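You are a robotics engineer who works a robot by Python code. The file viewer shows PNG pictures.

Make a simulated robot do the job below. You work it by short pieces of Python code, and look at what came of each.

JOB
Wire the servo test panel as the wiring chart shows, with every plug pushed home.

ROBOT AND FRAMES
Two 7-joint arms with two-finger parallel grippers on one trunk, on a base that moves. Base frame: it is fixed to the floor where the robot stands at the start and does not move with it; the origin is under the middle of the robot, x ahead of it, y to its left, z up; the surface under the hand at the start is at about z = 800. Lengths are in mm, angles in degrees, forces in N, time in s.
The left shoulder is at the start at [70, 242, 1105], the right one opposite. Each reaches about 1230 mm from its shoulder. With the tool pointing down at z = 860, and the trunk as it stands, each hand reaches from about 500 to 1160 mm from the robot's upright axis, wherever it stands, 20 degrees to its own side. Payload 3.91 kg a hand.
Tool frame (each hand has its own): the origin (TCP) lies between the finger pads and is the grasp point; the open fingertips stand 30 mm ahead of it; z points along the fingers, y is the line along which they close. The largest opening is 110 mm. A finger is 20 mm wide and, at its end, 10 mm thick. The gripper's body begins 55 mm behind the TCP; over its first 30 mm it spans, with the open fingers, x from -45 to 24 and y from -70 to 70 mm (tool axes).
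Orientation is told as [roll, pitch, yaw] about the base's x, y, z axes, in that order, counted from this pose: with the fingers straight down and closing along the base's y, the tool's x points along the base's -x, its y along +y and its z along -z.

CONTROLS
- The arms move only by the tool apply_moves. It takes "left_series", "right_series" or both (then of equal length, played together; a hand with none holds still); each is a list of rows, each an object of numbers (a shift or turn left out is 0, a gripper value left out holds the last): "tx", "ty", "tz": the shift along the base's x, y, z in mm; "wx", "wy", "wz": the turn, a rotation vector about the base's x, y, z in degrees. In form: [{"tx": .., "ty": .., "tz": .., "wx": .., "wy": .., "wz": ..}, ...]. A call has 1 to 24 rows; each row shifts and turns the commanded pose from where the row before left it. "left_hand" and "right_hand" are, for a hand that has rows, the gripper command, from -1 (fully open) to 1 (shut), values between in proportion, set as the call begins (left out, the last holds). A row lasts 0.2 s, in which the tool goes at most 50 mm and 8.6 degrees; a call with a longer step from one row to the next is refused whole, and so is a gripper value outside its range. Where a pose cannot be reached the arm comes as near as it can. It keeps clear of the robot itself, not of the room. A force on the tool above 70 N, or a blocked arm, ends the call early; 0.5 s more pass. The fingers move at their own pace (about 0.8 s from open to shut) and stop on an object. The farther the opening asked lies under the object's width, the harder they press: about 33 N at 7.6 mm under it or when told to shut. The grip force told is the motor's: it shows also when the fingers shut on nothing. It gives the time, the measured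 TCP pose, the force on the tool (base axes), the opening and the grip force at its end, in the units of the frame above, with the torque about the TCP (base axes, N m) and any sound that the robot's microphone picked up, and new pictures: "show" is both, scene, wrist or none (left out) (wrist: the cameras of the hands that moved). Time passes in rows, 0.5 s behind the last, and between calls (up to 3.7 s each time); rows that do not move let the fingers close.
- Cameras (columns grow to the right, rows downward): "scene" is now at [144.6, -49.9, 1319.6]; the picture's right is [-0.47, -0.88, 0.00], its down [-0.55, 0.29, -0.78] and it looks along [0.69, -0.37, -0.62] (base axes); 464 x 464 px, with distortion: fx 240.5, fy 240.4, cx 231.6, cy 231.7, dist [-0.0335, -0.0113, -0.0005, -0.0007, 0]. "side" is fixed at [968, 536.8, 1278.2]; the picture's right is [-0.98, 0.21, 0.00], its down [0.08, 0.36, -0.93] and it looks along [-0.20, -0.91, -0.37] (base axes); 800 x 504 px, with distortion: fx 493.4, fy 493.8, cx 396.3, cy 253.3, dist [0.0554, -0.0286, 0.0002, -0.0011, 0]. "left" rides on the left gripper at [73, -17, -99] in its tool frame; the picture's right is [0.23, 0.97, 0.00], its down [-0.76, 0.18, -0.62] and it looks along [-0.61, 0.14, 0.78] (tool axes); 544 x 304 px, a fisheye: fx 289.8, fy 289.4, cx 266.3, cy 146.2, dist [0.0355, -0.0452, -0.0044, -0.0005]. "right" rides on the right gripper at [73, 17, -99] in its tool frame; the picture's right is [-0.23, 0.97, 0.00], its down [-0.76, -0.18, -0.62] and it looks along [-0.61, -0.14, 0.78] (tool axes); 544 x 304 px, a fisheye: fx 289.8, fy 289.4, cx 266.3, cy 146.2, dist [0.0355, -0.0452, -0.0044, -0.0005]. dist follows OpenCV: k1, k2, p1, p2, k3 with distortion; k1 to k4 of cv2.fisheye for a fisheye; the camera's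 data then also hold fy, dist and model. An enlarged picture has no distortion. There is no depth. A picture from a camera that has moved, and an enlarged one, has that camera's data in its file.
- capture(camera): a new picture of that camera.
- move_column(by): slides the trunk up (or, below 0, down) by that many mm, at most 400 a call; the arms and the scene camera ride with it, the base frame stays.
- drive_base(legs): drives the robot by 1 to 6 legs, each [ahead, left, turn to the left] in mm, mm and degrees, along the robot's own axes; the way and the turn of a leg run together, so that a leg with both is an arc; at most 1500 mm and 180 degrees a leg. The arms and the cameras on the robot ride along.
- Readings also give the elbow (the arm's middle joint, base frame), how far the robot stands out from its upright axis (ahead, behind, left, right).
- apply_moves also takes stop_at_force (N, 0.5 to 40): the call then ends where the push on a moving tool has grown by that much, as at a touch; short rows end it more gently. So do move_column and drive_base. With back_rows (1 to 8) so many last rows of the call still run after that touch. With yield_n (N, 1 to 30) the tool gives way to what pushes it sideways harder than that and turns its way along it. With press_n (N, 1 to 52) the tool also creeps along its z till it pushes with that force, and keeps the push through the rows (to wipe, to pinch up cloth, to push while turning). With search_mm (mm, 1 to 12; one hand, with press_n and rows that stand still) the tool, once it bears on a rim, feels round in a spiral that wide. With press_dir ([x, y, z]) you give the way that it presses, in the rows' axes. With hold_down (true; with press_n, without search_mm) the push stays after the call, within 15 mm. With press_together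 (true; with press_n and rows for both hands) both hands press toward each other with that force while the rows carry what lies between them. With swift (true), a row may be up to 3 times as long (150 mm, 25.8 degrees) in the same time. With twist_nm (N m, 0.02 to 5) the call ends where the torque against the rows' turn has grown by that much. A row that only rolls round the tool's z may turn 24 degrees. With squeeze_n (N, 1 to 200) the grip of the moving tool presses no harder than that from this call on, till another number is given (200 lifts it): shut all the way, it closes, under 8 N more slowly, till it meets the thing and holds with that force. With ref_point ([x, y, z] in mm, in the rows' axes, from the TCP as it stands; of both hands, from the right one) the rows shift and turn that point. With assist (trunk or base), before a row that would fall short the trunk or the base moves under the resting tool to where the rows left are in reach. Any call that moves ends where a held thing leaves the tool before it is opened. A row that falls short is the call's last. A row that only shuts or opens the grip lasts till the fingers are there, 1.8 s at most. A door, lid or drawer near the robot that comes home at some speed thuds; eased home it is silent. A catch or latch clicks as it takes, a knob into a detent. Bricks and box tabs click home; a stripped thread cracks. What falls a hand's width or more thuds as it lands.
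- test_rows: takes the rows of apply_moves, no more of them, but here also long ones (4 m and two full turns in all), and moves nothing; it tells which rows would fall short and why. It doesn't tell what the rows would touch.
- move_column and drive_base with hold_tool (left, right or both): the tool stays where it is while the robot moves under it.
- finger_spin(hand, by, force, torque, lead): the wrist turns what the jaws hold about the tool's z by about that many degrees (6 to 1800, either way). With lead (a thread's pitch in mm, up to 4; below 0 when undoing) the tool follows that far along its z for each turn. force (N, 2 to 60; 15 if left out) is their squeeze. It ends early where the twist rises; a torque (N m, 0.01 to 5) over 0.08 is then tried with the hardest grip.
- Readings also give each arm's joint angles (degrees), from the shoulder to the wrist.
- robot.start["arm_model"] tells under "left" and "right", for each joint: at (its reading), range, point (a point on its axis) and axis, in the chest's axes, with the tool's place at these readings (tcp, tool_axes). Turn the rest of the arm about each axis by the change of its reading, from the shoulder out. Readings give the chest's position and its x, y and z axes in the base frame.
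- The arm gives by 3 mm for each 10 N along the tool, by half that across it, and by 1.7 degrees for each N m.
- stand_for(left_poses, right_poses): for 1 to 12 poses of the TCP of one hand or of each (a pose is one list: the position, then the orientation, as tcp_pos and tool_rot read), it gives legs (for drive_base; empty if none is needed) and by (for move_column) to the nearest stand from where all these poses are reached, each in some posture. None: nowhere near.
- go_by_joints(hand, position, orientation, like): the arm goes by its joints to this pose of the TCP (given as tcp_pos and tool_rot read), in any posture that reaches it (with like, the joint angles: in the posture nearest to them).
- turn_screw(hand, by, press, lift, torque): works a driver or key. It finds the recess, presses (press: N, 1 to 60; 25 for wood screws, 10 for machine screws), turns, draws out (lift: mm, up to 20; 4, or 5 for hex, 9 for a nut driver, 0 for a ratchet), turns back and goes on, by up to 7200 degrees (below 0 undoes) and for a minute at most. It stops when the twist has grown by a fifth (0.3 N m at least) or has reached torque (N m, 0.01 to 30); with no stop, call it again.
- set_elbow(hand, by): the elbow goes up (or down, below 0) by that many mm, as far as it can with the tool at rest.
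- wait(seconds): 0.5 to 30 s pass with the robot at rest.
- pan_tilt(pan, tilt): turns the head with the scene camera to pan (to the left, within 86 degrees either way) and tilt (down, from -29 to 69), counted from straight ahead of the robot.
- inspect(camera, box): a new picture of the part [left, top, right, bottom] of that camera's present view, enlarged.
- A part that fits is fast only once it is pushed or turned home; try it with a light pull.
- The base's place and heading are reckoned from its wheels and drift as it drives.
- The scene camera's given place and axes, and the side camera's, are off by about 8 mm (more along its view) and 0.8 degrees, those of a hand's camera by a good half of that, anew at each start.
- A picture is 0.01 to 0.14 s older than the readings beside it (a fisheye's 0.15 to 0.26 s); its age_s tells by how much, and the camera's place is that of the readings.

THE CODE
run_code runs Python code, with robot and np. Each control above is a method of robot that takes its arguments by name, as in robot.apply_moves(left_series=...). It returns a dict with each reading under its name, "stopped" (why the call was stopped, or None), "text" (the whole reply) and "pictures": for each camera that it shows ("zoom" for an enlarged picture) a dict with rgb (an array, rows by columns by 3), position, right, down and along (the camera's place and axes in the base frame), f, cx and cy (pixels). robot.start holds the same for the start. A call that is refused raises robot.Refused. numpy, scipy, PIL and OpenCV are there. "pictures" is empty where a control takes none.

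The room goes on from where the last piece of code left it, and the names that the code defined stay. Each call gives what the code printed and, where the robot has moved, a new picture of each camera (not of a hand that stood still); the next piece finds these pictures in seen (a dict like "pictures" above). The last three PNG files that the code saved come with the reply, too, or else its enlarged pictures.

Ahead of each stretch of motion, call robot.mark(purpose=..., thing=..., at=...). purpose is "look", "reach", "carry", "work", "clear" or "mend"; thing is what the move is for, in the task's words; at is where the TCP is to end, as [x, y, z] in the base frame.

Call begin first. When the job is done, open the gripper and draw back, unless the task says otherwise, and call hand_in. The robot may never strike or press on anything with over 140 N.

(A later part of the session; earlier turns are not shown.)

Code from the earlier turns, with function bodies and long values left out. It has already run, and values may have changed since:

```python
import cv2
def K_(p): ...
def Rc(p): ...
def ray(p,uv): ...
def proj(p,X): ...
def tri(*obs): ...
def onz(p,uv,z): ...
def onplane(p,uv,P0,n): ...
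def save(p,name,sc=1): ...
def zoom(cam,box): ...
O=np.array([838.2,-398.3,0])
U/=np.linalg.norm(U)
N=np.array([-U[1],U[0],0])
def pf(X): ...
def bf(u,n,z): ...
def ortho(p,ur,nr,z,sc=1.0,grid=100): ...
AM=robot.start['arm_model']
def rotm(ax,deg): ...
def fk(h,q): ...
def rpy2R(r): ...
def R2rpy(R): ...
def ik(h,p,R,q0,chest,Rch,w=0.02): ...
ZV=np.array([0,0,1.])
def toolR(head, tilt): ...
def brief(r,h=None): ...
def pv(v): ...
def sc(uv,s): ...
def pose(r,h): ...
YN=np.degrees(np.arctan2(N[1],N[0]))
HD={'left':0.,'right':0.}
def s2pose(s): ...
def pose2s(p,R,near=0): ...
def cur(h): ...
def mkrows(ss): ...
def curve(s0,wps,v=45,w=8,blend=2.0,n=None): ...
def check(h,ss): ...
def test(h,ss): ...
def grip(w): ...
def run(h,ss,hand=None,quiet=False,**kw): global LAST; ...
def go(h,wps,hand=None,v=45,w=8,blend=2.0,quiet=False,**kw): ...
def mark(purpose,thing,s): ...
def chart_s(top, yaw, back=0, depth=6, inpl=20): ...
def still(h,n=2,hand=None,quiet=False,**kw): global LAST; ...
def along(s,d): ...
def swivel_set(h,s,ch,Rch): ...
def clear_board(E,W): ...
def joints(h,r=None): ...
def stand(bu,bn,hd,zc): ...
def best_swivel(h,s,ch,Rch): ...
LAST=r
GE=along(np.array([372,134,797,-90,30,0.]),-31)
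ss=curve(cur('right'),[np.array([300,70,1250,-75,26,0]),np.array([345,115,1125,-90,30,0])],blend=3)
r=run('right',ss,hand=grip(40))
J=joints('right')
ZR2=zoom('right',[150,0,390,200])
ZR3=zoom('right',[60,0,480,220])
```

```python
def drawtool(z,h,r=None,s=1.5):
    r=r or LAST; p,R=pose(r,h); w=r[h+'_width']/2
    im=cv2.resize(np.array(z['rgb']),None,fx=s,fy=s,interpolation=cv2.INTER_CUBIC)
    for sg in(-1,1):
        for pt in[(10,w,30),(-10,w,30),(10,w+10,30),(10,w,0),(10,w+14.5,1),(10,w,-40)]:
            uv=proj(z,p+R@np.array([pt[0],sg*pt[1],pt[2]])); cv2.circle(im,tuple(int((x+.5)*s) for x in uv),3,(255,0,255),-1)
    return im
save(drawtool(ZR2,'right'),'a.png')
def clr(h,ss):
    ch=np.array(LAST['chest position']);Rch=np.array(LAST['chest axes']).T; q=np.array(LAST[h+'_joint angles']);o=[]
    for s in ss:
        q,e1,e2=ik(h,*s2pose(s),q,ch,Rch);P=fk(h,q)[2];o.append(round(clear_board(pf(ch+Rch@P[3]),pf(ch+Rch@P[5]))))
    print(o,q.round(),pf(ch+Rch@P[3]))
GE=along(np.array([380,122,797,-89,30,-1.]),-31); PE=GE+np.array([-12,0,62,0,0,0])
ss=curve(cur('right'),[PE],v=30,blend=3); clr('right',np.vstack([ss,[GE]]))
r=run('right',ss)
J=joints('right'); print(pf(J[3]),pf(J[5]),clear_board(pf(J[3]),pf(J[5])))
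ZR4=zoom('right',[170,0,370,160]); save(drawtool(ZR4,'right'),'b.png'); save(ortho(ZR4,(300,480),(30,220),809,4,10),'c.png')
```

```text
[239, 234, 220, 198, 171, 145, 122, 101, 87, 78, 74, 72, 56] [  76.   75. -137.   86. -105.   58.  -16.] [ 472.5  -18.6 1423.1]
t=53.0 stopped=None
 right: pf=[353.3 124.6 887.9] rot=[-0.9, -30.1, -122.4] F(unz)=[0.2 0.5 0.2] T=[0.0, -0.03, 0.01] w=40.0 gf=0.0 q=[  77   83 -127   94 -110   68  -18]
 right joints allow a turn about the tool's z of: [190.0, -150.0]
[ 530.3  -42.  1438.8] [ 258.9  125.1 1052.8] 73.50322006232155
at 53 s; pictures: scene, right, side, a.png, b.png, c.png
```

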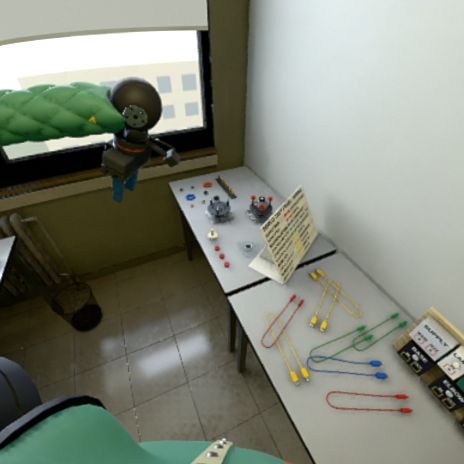

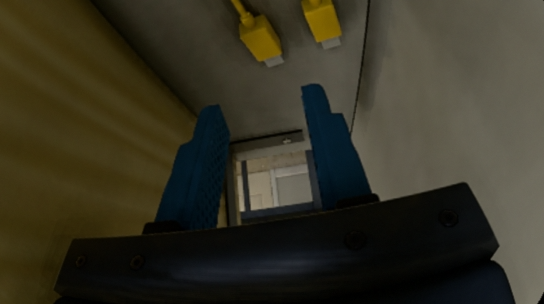

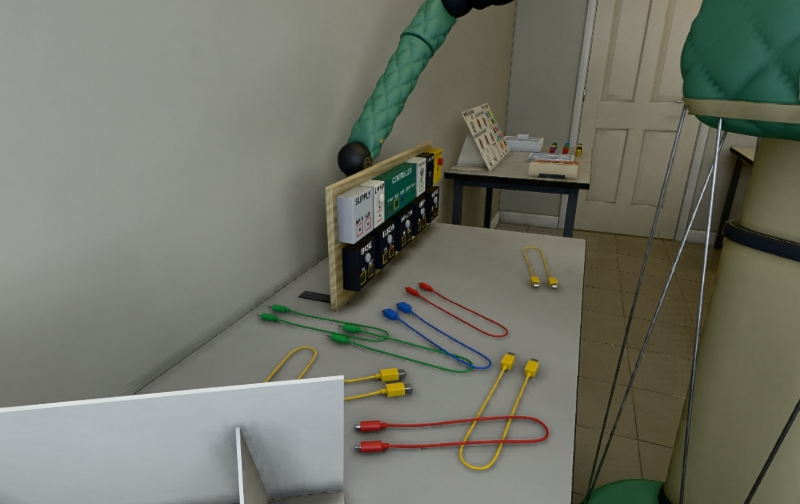

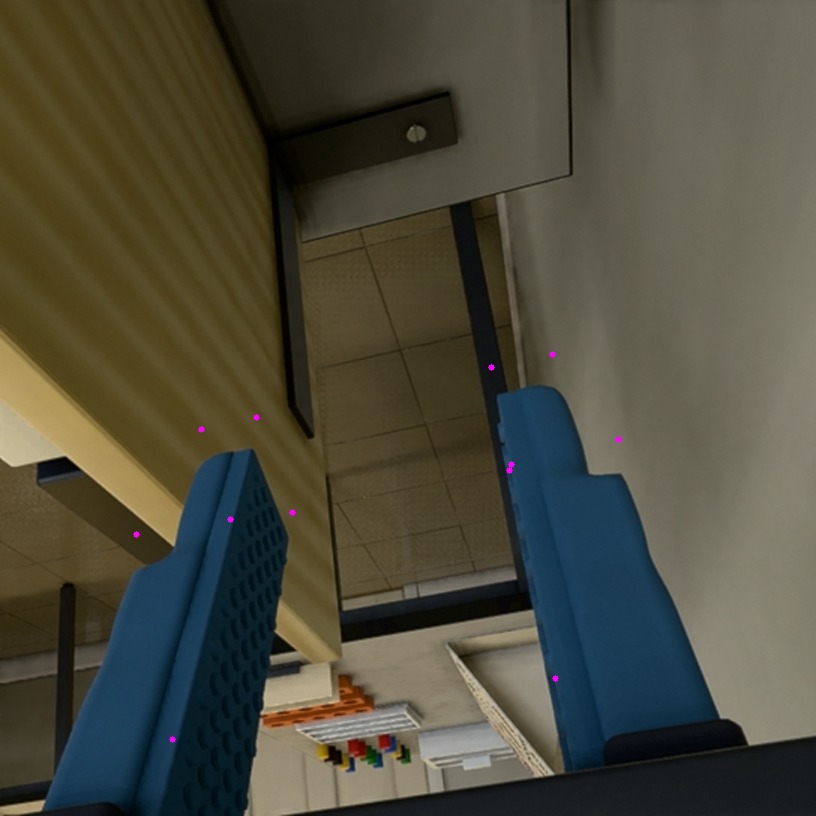

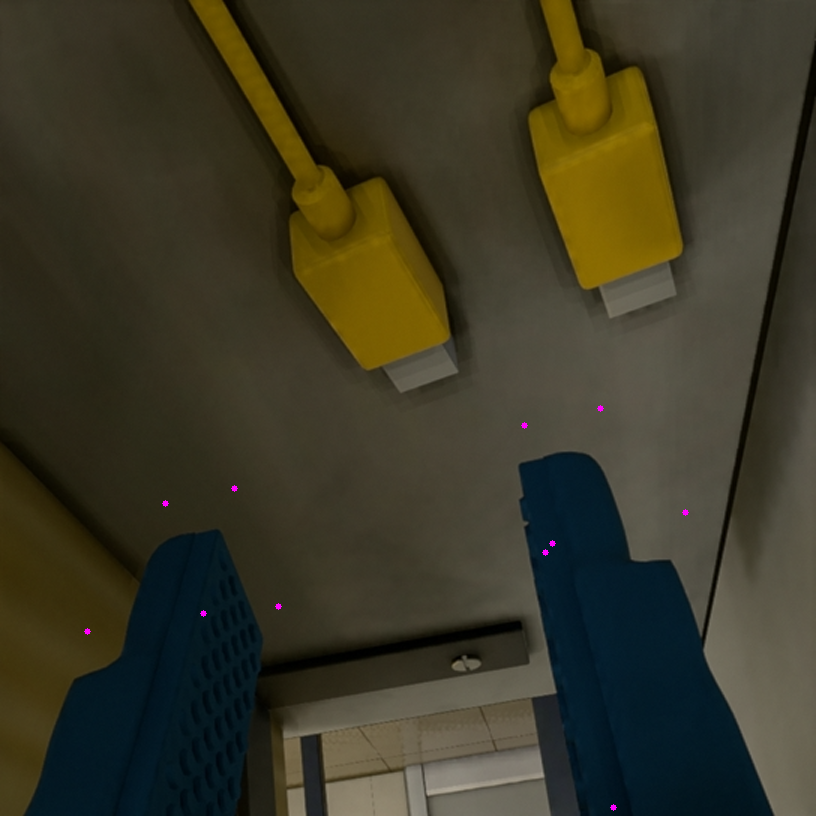

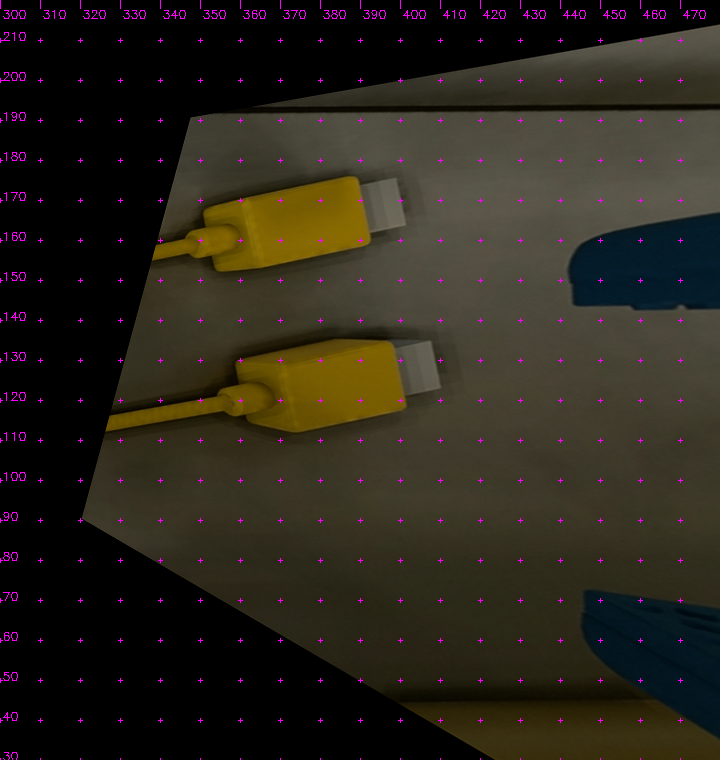

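```python
GE=along(np.array([381,122.5,795,-86,30,0.]),-31); print(GE)
ss=curve(cur('right'),[np.r_[GE+np.array([0,0,10,0,0,0]),14]],blend=2); clr('right',np.vstack([ss,[GE]]))
r=run('right',ss,hand=grip(32))
J=joints('right'); print(pf(J[3]),pf(J[5]),clear_board(pf(J[3]),pf(J[5])))
def bright(z,g=0.6,s=1.5):
    im=(255*(np.array(z['rgb'])/255.)**g).astype(np.uint8); return cv2.resize(im,None,fx=s,fy=s,interpolation=cv2.INTER_CUBIC)
ZR5=zoom('right',[190,30,350,160]); save(bright(ZR5),'a.png')
```

```text
[365.5 121.4 821.8 -86.   30.    0. ]
[74, 73, 69, 64, 58, 53, 50, 49, 46] [  70.   76. -130.   88. -111.   59.  -17.] [ 485.8  -25.3 1416.2]
t=54.8 stopped=None
 right: pf=[364.9 121.4 833. ] rot=[-0.1, -29.6, -119.2] F(unz)=[-0.7  0.7  0.5] T=[0.03, -0.04, -0.02] w=32.2 gf=0.1 q=[  66   79 -122   90 -113   61  -17]
 right joints allow a turn about the tool's z of: [190.0, -150.0]
[ 509.1  -33.7 1413.9] [271.9 113.7 998.5] 47.047528528910426
at 55 s; pictures: scene, right, side, a.png
```

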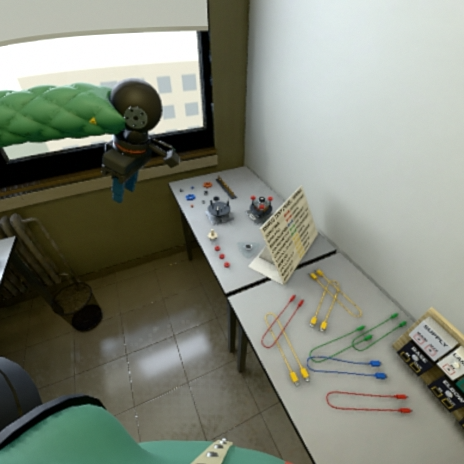

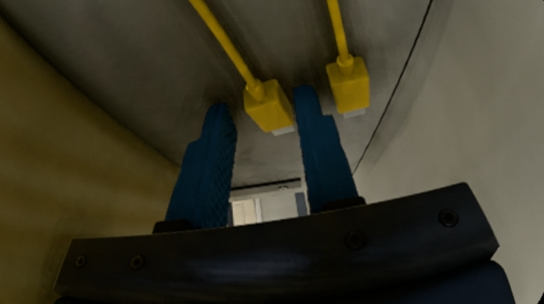

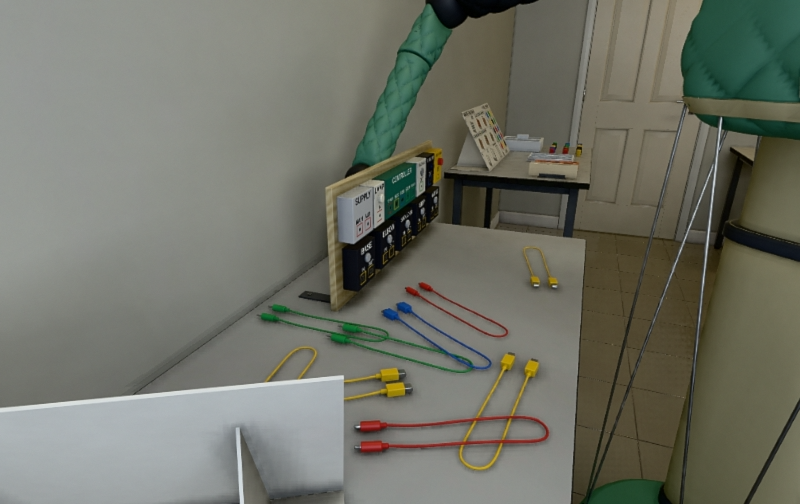

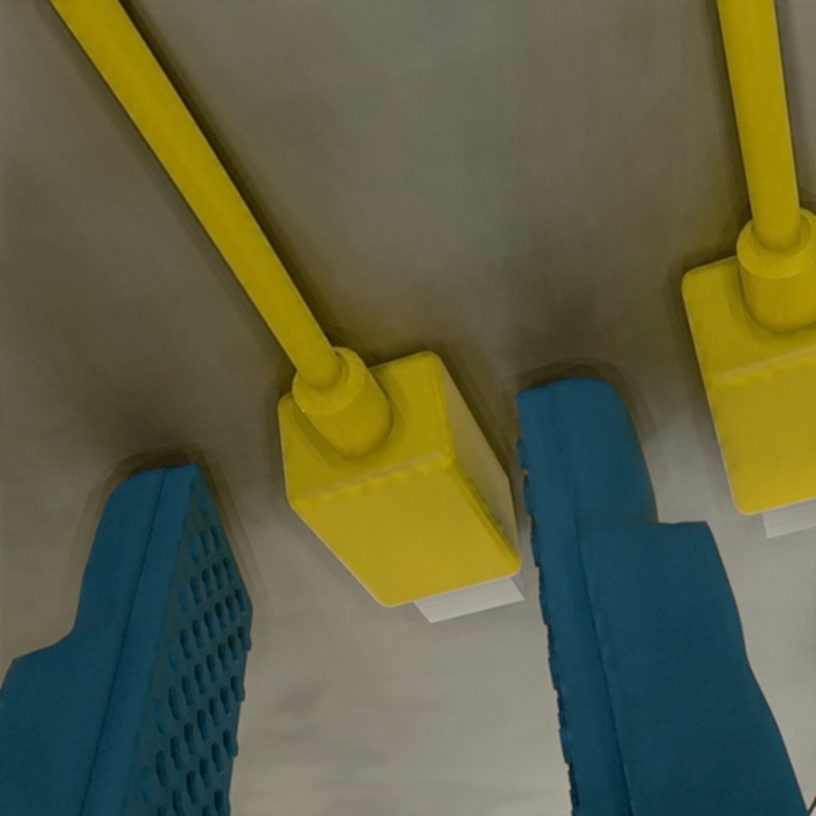

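```python
for k,(a,b) in {'topFL':((367,371),(388,607)),'topFR':((450,339),(520,571)),'topRL':((297,277),(293,504)),'topRR':((389,244),(452,458)),'botRL':((290,215),(278,400)),'botRR':((384,178),(437,352))}.items():
    X,e=tri((ZR4,sc(a,1.5)),(ZR5,sc(b,1.5))); print(k,pf(X),e)
GE=along(np.array([380,124,793,-89,30,-1.5]),-31)
ss=curve(cur('right'),[np.r_[GE+np.array([0,0,8,0,0,0]),3],np.r_[GE,2]],blend=1,w=2); clr('right',ss)
r=run('right',ss,stop_at_force=3)
```

```text
topFL [392.8 119.6 816.2] [0.1, 0.1]
topFR [389.6 135.1 815.8] [0.0, 0.0]
topRL [368.9 113.5 814.7] [0.0, 0.0]
topRR [367.8 129.2 813.2] [0.4, 0.4]
botRL [366.9 113.5 803.7] [0.2, 0.2]
botRR [365.1 129.7 802.5] [0.0, 0.0]
[48, 50, 53, 56, 56, 56, 55, 55, 54] [  64.   76. -122.   85. -108.   61.  -18.] [ 488.   -28.5 1406.6]
t=55.9 stopped=stopped in row 3 (right hand): the force on the tool changed by as much as was asked; the commanded pose now lies on the row's line, as far along as the tool got
 right: pf=[364.5 123.  831.2] rot=[-0.9, -30.4, -120.5] F(unz)=[ 0.4 -0.8 -0.8] T=[0.0, 0.03, -0.03] w=32.2 gf=0.1 q=[  66   79 -122   89 -111   62  -17]
 right joints allow a turn about the tool's z of: [190.0, -150.0]
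 stopped in row 3 (right hand): the force on the tool changed by as much as was asked; the commanded pose now lies on the row's line, as far along as the tool got
at 56 s; pictures: scene, side
```

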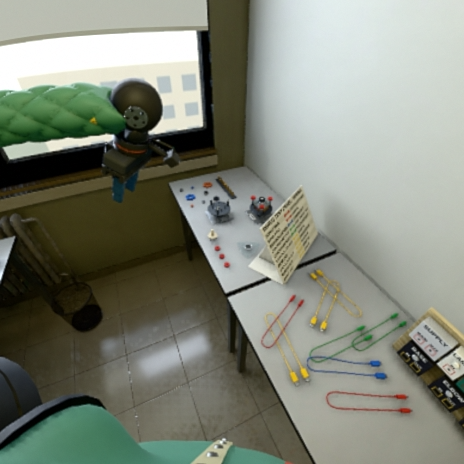

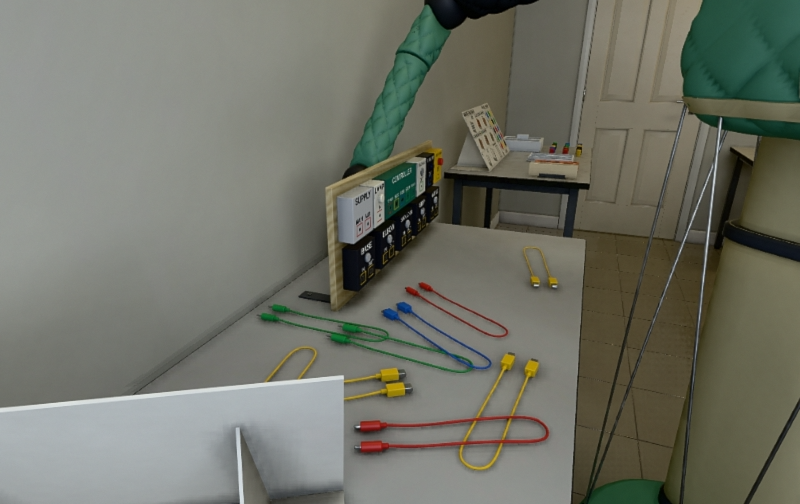

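```python
s=cur('right'); r=go('right',[s+np.array([-3,0.5,1,0,0,0])],blend=0.5,quiet=True)
r=still('right',1,hand=1)
ZR6=zoom('right',[190,30,350,160]); save(bright(ZR6),'a.png'); RG6=LAST
```

```text
t=56.9 stopped=None
 right: pf=[361.7 122.7 831.1] rot=[-0.9, -30.2, -120.9] F(unz)=[-0.3 -0.6 -0.2] T=[-0.04, 0.01, -0.01] w=16.0 gf=32.9 q=[  66   79 -122   89 -111   62  -17]
 left_mean force: [-0.23, 0.05, -0.2]
 right_mean force: [0.23, -0.28, 0.55]
 right joints allow a turn about the tool's z of: [190.0, -150.0]
at 57 s; pictures: scene, right, side, a.png
```

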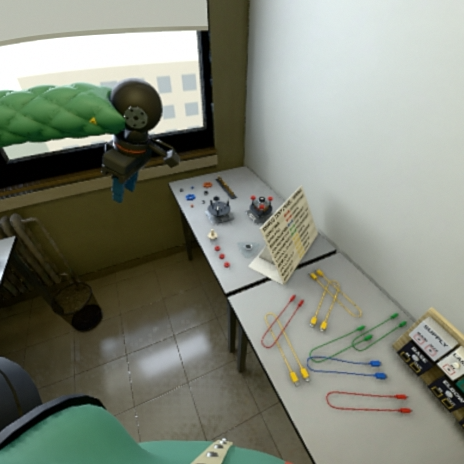

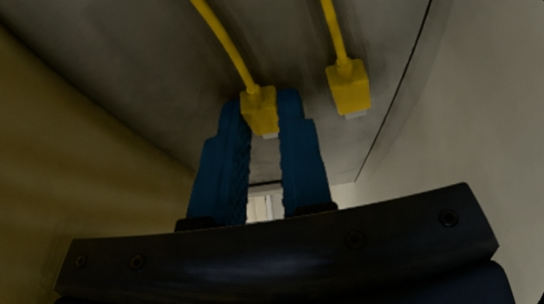

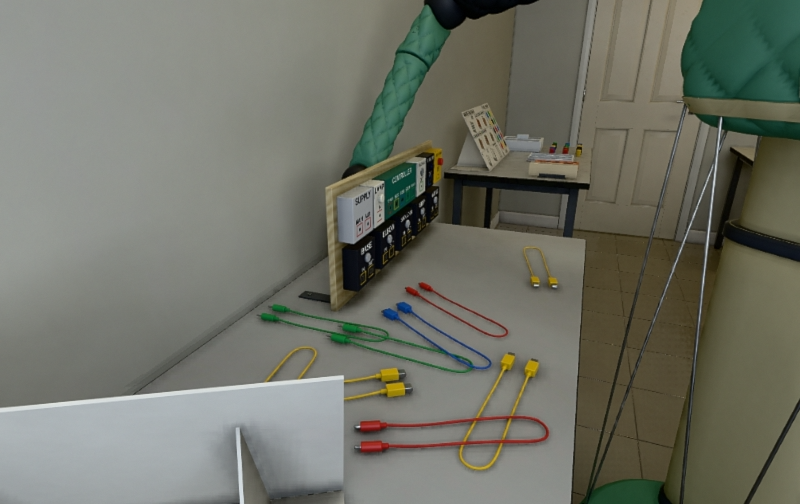

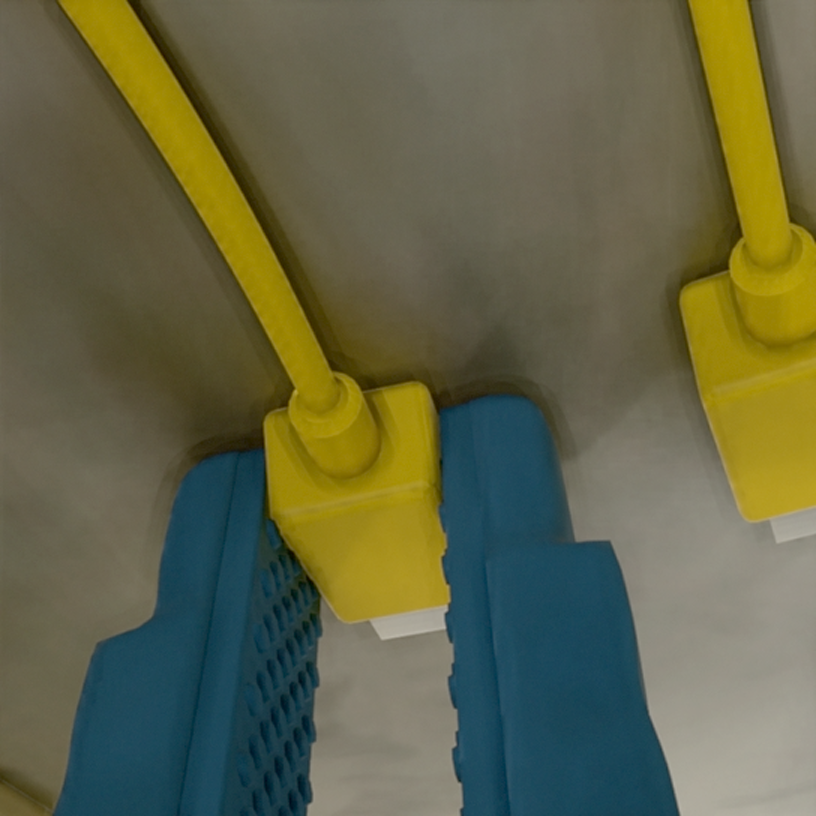

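```python
s=cur('right')
wp=[np.r_[s+np.array([-3,1,25,0,0,-1]),15],np.array([335,122,1130,-88,30,0]),np.array([345,120,1400,-55,45,0]),np.array([350,115,1700,-35,70,0])]
ss=curve(s,wp,v=40,blend=3); print(len(ss)); check('right',ss); clr('right',ss); test('right',ss)
```

```text
27
 ik worst 0.0 min [  54   77 -122   87 -136   62  -97] max [  89  114  -30  126 -110  113  -18] elbow end [ 692. -224. 1640.]
[53, 54, 57, 63, 74, 88, 108, 137, 170, 205, 240, 274, 307, 341, 374, 408, 442, 476, 508, 539, 570, 593, 610, 622, 631, 636, 638] [  54.  114.  -30.  124. -136.  109.  -97.] [ 692.  -224.4 1639.8]
 test: every row is in reach
at 57 s; pictures: scene, side
```

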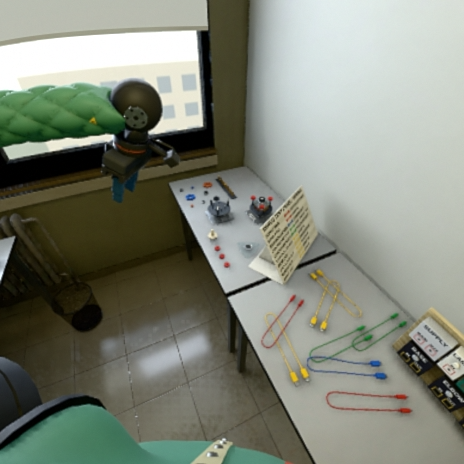

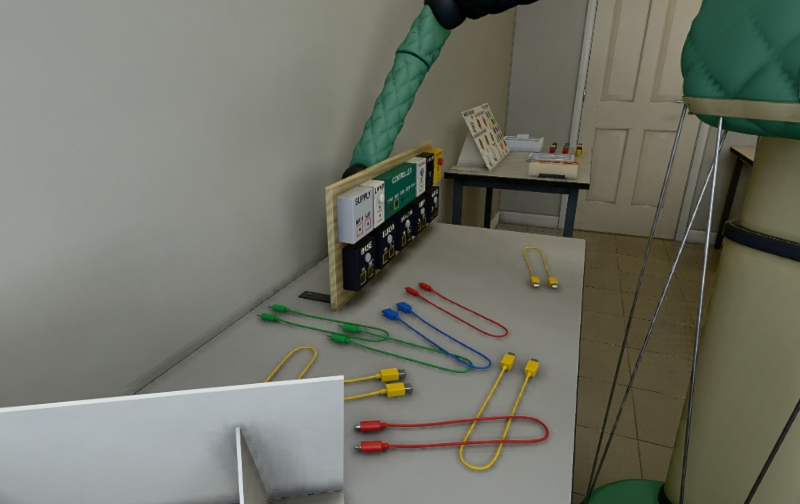

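```python
mark('carry','yellow cable',wp[-1])
r=run('right',ss)
save(zoom('side',[250,0,520,260]),'a.png')
```

```text
t=64.4 stopped=None
 right: pf=[ 352.   115.4 1700.4] rot=[0.1, -70.1, -68.6] F(unz)=[ 0.2 -0.1  0.4] T=[-0.01, 0.01, 0.01] w=15.9 gf=33.5 q=[  39  131  -28  125 -124   94  -85]
 right joints allow a turn about the tool's z of: [270.0, -90.0]
at 65 s; pictures: scene, right, side, a.png
```

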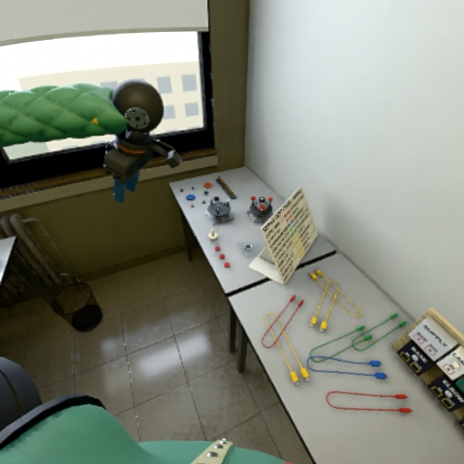

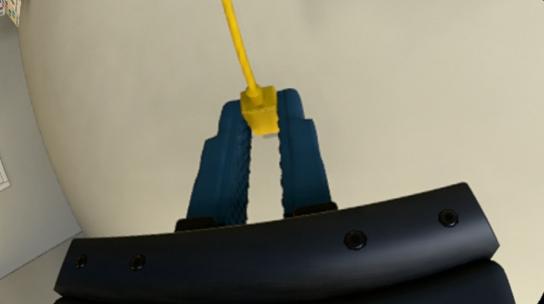

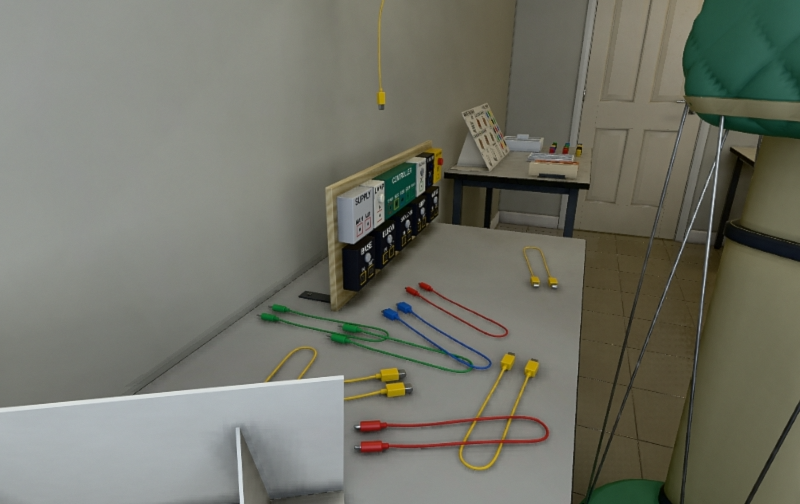

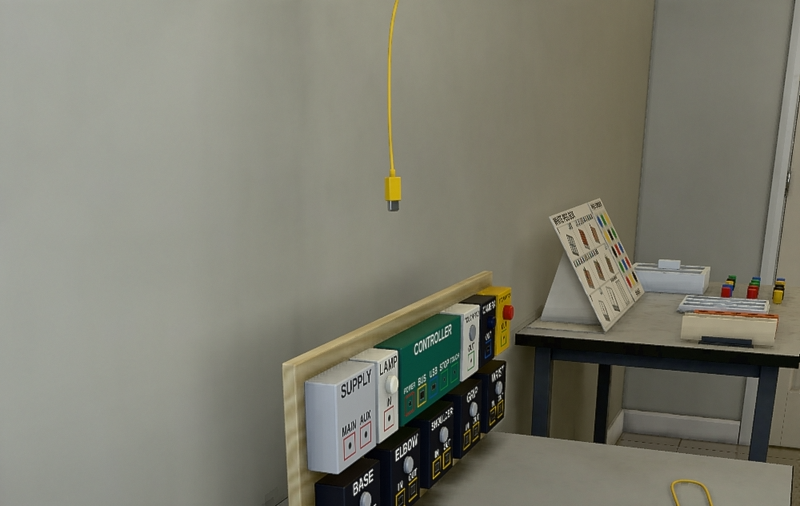

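```python
def leg(tu,tn,thd):
    x,y,h=LAST['robot x, y, heading']; d=bf(tu,tn,0)[:2]-np.array([x,y]); th=(YN+thd)-h
    a=np.radians(h+th/2); l=np.array([[np.cos(a),np.sin(a)],[-np.sin(a),np.cos(a)]])@d/np.sinc(th/360)
    return [round(float(l[0]),1),round(float(l[1]),1),round(float(th),1)]
L=leg(20,-865,0); print(L)
mark('carry','yellow cable',np.array([540,-60,880]))
r=robot.drive_base(legs=[L]); HD['left']+=L[2];HD['right']+=L[2]
r=robot.move_column(by=-185)
r=robot.pan_tilt(pan=-14,tilt=40); LAST=r; brief(r); print(pf([*r['robot x, y, heading'][:2],0]),r['robot x, y, heading'],r['chest position'])
```

```text
[-58.2, 184.9, -49.8]
t=73.2 stopped=None
 left: pf=[-376.1 -332.9 1230.4] rot=[0.0, -24.8, 57.0] F(unz)=[-0.2  0.8 -0.5] T=[-0.03, -0.01, 0.01] w=39.6 gf=0.1 q=[ 117   70 -106  134  -90  112  -29]
 right: pf=[ 795.7 -469.3 1514.6] rot=[0.0, -70.2, -118.4] F(unz)=[ 0.5 -0.3 -0.3] T=[-0.01, -0.02, -0.01] w=15.9 gf=32.9 q=[  39  131  -28  125 -124   94  -84]
[  12.5 -868.     0. ] [105.3, 66.9, -32.9] [107.2, 61.4, 1307.1]
at 73 s; pictures: scene, right, left, side
```

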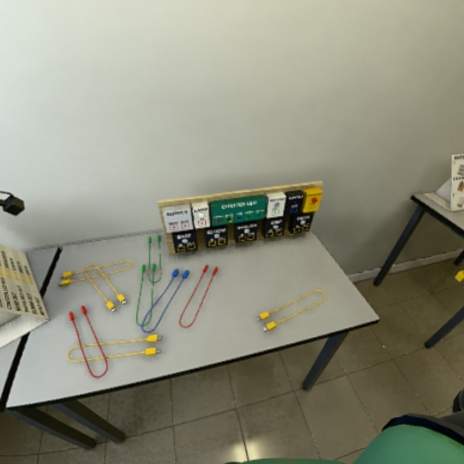

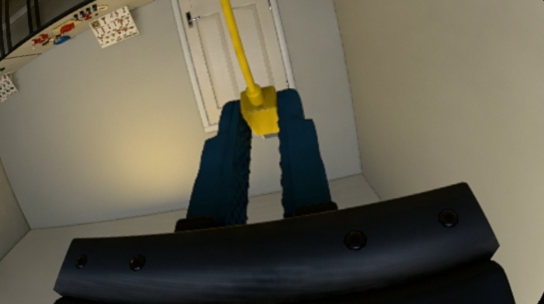

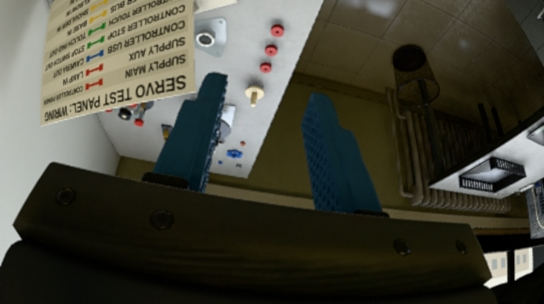

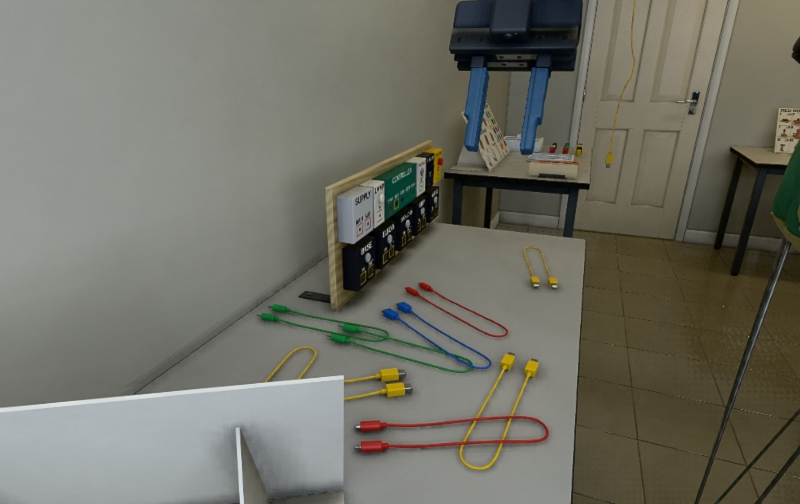

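```python
def face(p,ur,zr,n,s=2.0,grid=20,g=0.7):
    us=np.arange(ur[0],ur[1],1/s); zs=np.arange(zr[1],zr[0],-1/s)
    uu,zz=np.meshgrid(us,zs); X=O+uu[...,None]*U+n*N+zz[...,None]*ZV
    uv=proj(p,X.reshape(-1,3)).reshape(*uu.shape,2).astype(np.float32)
    im=cv2.remap((255*(np.array(p['rgb'])/255.)**g).astype(np.uint8),uv[...,0],uv[...,1],cv2.INTER_CUBIC)
    if grid:
        for u in np.arange(np.ceil(ur[0]/grid)*grid,ur[1],grid):
            x=int((u-ur[0])*s); cv2.line(im,(x,0),(x,8),(255,0,255),1); cv2.putText(im,str(int(u)),(x+2,18),0,0.35,(255,0,255),1)
        for z in np.arange(np.ceil(zr[0]/grid)*grid,zr[1],grid):
            y=int((zr[1]-z)*s); cv2.line(im,(0,y),(8,y),(255,0,255),1); cv2.putText(im,str(int(z)),(10,y+4),0,0.35,(255,0,255),1)
    return im
ZA=zoom('scene',[155,180,250,265]); ZB=zoom('scene',[235,170,330,255])
save(face(ZA,(-70,330),(800,1070),0,2.5),'a.png'); save(face(ZB,(240,640),(800,1070),0,2.5),'b.png')
```

```text
at 74 s; pictures: a.png, b.png
```

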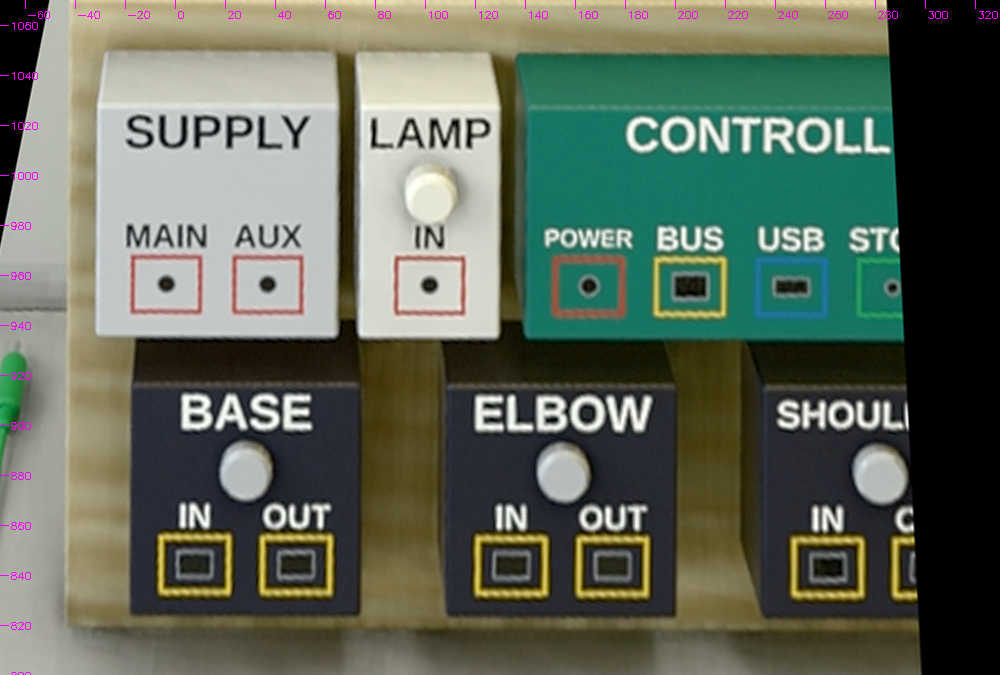

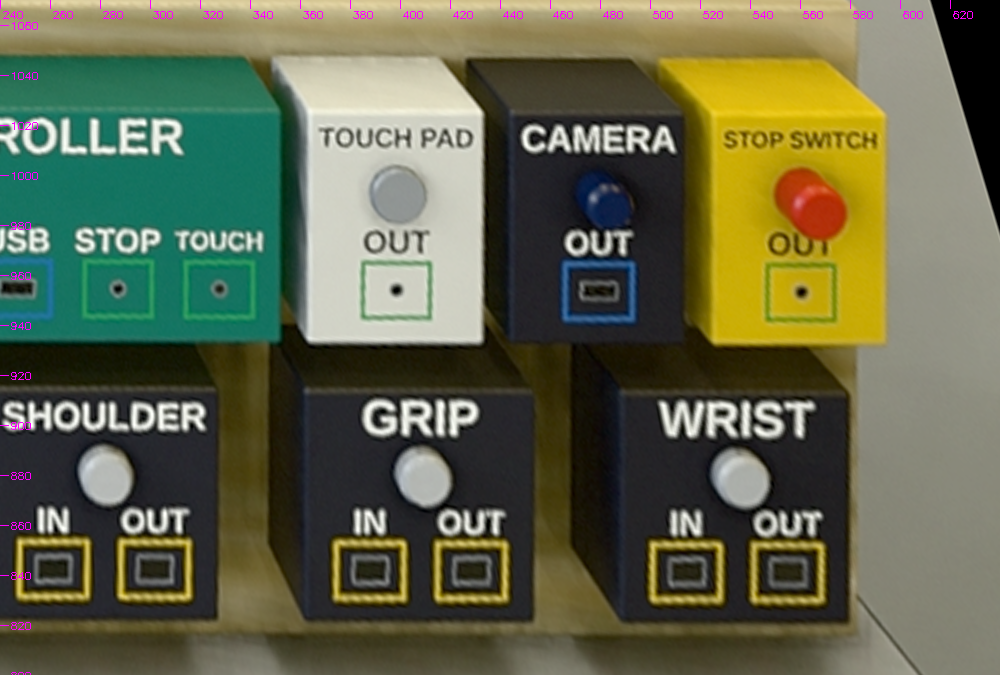

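```python
sd=seen['side']; print(pf(onplane(sd,(609,166),bf(790,0,0),U)))
SU={'MAIN':0,'AUX':40,'LAMP':104,'POWER':167,'BUS':207,'USB':247,'STOP':287,'TOUCH':327,'TOUCHPAD':397,'CAMERA':477,'STOPSW':557}
SL={'BASEIN':11.3,'BASEOUT':51.3,'ELBOWIN':136.5,'ELBOWOUT':176.5,'SHOULDERIN':261.6,'SHOULDEROUT':301.6,'GRIPIN':386.8,'GRIPOUT':426.8,'WRISTIN':512,'WRISTOUT':552}
s=cur('right')
wp=[np.array([420,-250,1430,-88,45,0]),np.r_[[300,-200,1390,-90,35,0],25],np.r_[[330,-200,1300,-90,32,0],18],np.r_[[470,-190,1170,-88,30,0],28],np.r_[[600,-170,1010,-60,30,0],35],np.r_[[560,-150,930,-15,30,0],30],np.r_[[540,-115,895,0,30,0],20]]
ss=curve(s,wp,v=40,blend=3); print(len(ss)); check('right',ss); test('right',ss)
```

```text
[ 790.  -472.4  970.5]
47
 ik worst 0.0 min [ -61  119  -28  103 -130   21 -102] max [ 38 145  40 126 -71 110 -36] elbow end [ 685. -500. 1441.]
 test: every row is in reach
at 74 s; pictures: scene, side
```

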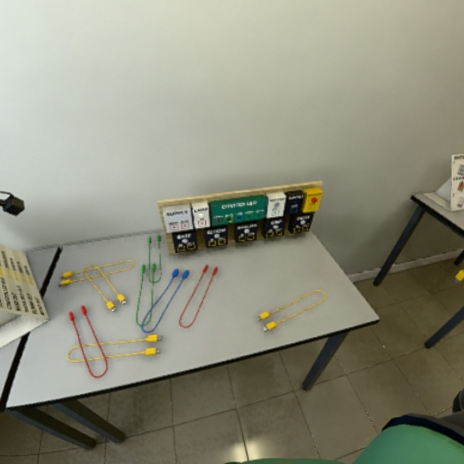

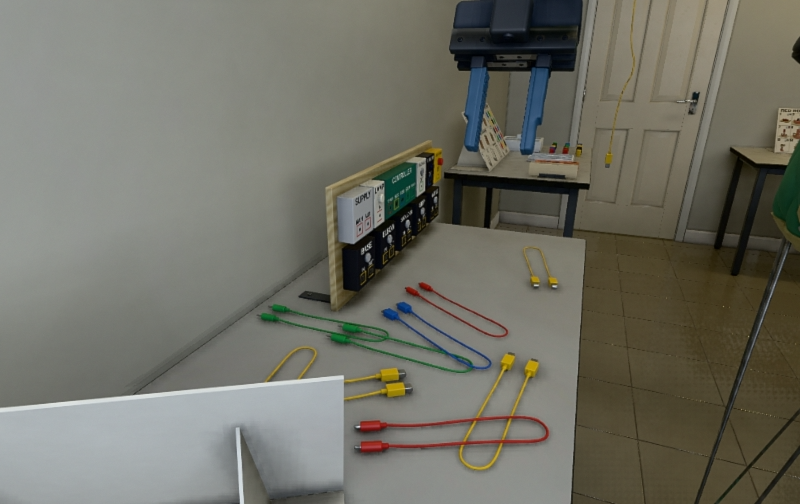

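```python
r=go('right',[np.array([520,-290,1440,-88,50,0]),np.r_[[330,-220,1385,-90,36,0],28]],v=35,blend=4)
z1=zoom('side',[400,150,600,320]); z2=zoom('scene',[170,200,330,340]); save(z1,'a.png'); save(z2,'b.png',1.5)
```

```text
t=80.0 stopped=None
 right: pf=[ 329.2 -217.9 1386.5] rot=[0.0, -35.9, -123.1] F(unz)=[-0.3 -0.1 -1. ] T=[0.0, 0.02, -0.03] w=15.9 gf=32.6 q=[-29 142  40 116 -72 100 -38]
 right joints allow a turn about the tool's z of: [210.0, -130.0]
at 81 s; pictures: scene, right, side, a.png, b.png
```

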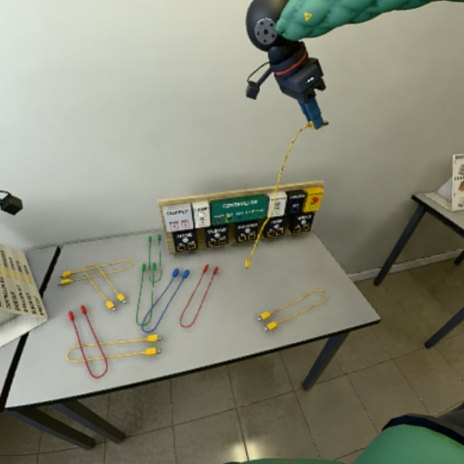

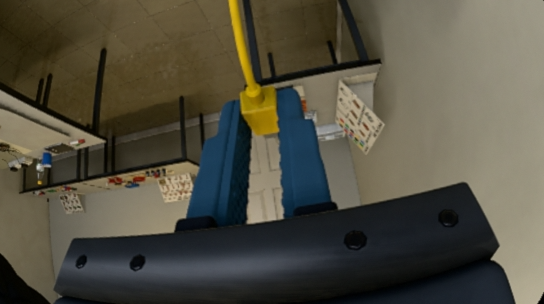

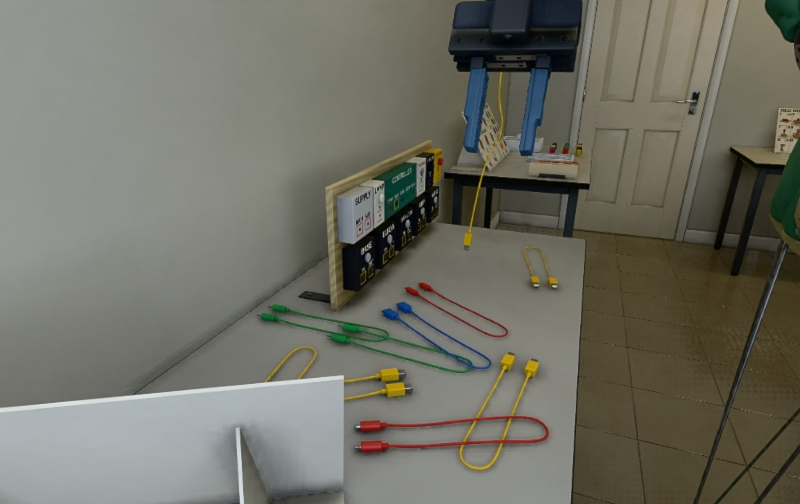

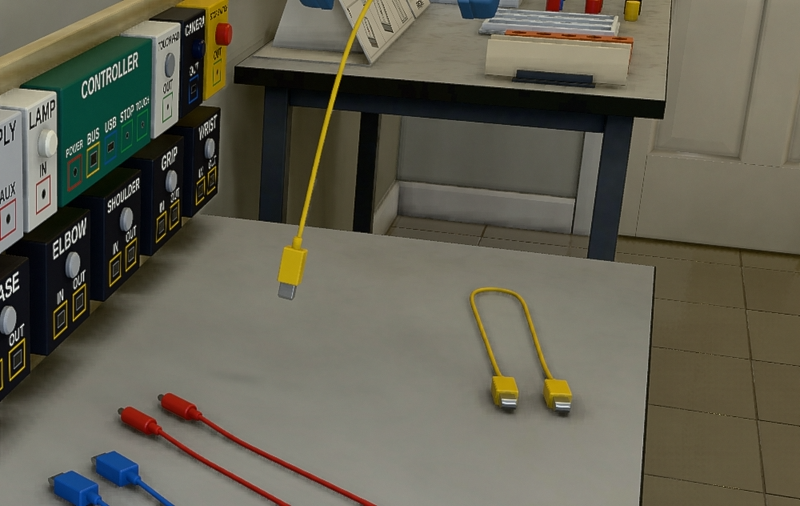

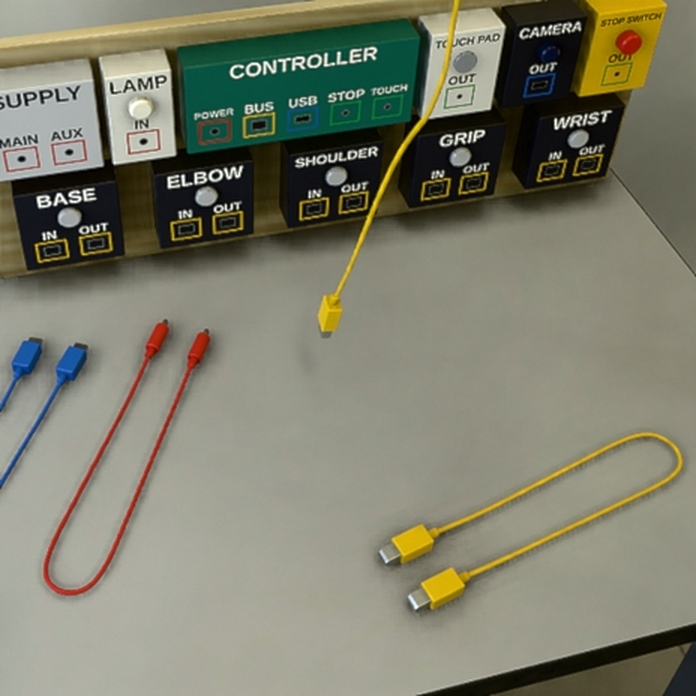

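```python
wp=[np.r_[[345,-220,1310,-90,34,0],18],np.r_[[480,-210,1180,-88,30,0],25],np.r_[[590,-190,1020,-60,30,0],32],np.r_[[560,-150,930,-15,30,0],28],np.r_[[538,-112,892,0,30,0],18]]
mark('carry','yellow cable, plug for WRIST OUT',np.array([538,-35,883]))
r=go('right',wp,blend=2.5)
ZR7=zoom('right',[170,20,370,170]); save(bright(ZR7,0.7),'a.png'); R7=LAST
save(zoom('scene',[200,200,380,340]),'b.png',1.5)
```

```text
t=89.1 stopped=None
 right: pf=[ 539.9 -111.5  890.4] rot=[0.1, -29.8, -33.3] F(unz)=[-0.4 -0.4 -0.1] T=[-0.02, 0.01, 0.02] w=15.9 gf=32.5 q=[ -60  124   17  105 -130   23 -103]
 right joints allow a turn about the tool's z of: [280.0, -110.0]
at 89 s; pictures: scene, right, side, a.png, b.png
```

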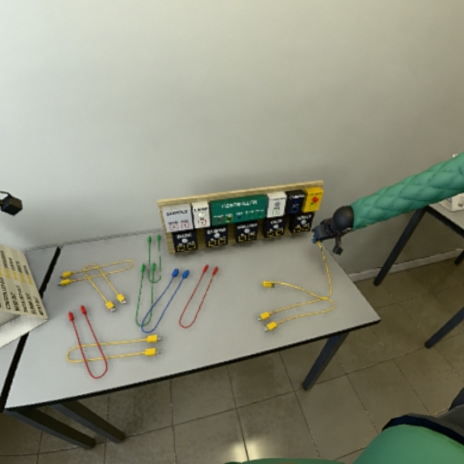

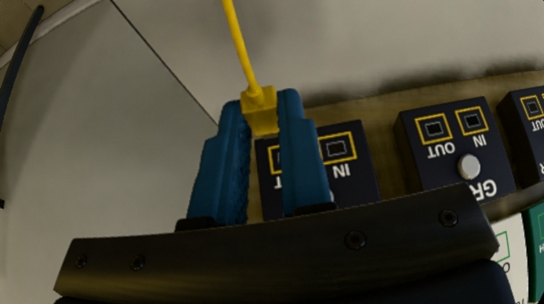

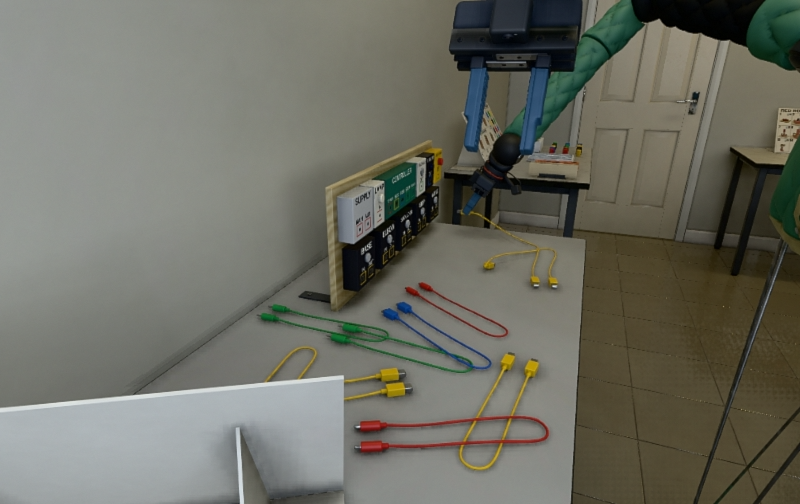

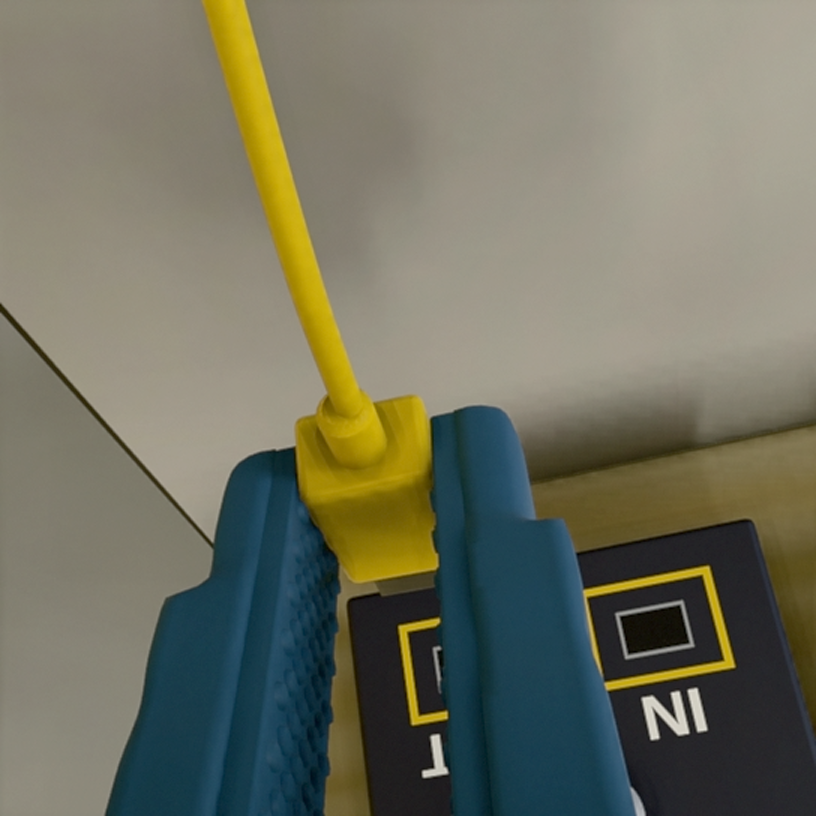

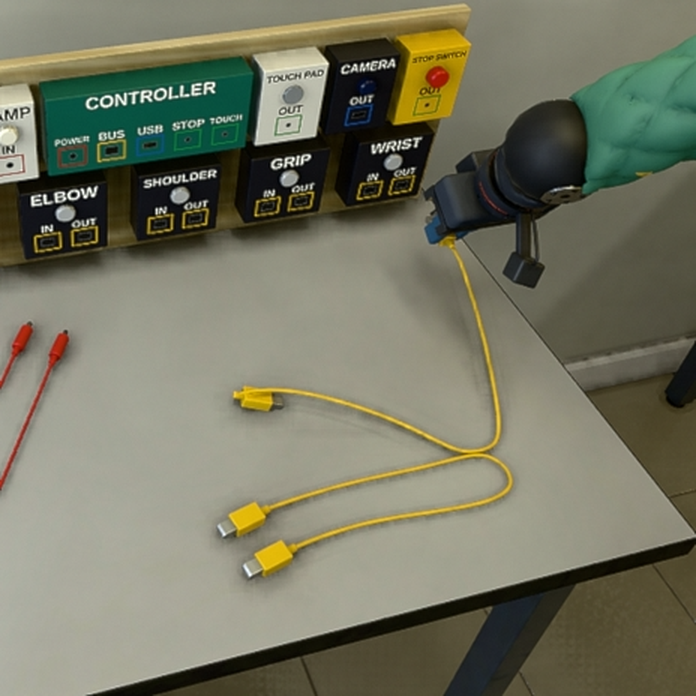

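```python
# each hand picture gets the tool pose it was taken from (worked back from its nominal camera pose)
MNT={}
for h in('left','right'):
    c=robot.capture(camera=h)['pictures'][h]; p,R=pose(LAST,h)
    MNT[h]=(R.T@(c['position']-p),R.T@Rc(c)); print(h,MNT[h][0],np.round(MNT[h][1].T,3).tolist())
    z=zoom(h,[190,30,350,160]); print(np.round((R.T@Rc(z)).T,3).tolist(),z['f'],z['cx'],z['cy'])
ZR8=zoom('right',[385,70,544,190]); save(bright(ZR8,0.7),'a.png')
ZR9=zoom('right',[225,75,305,150]); save(bright(ZR9,0.55),'b.png')
save(zoom('scene',[255,270,295,300]),'c.png',1.5)
```

```text
left [ 73.5 -18.6 -98.1] [[0.226, 0.974, -0.001], [-0.762, 0.176, -0.623], [-0.607, 0.141, 0.782]]
[[0.226, 0.974, -0.001], [-0.762, 0.176, -0.623], [-0.607, 0.141, 0.782]] 912.0 258.6 447.6
right [ 74.2  17.3 -98.6] [[-0.229, 0.974, 0.001], [-0.761, -0.178, -0.624], [-0.607, -0.143, 0.781]]
[[-0.229, 0.974, 0.001], [-0.761, -0.178, -0.624], [-0.607, -0.143, 0.781]] 912.0 258.6 447.6
at 89 s; pictures: a.png, b.png, c.png
```

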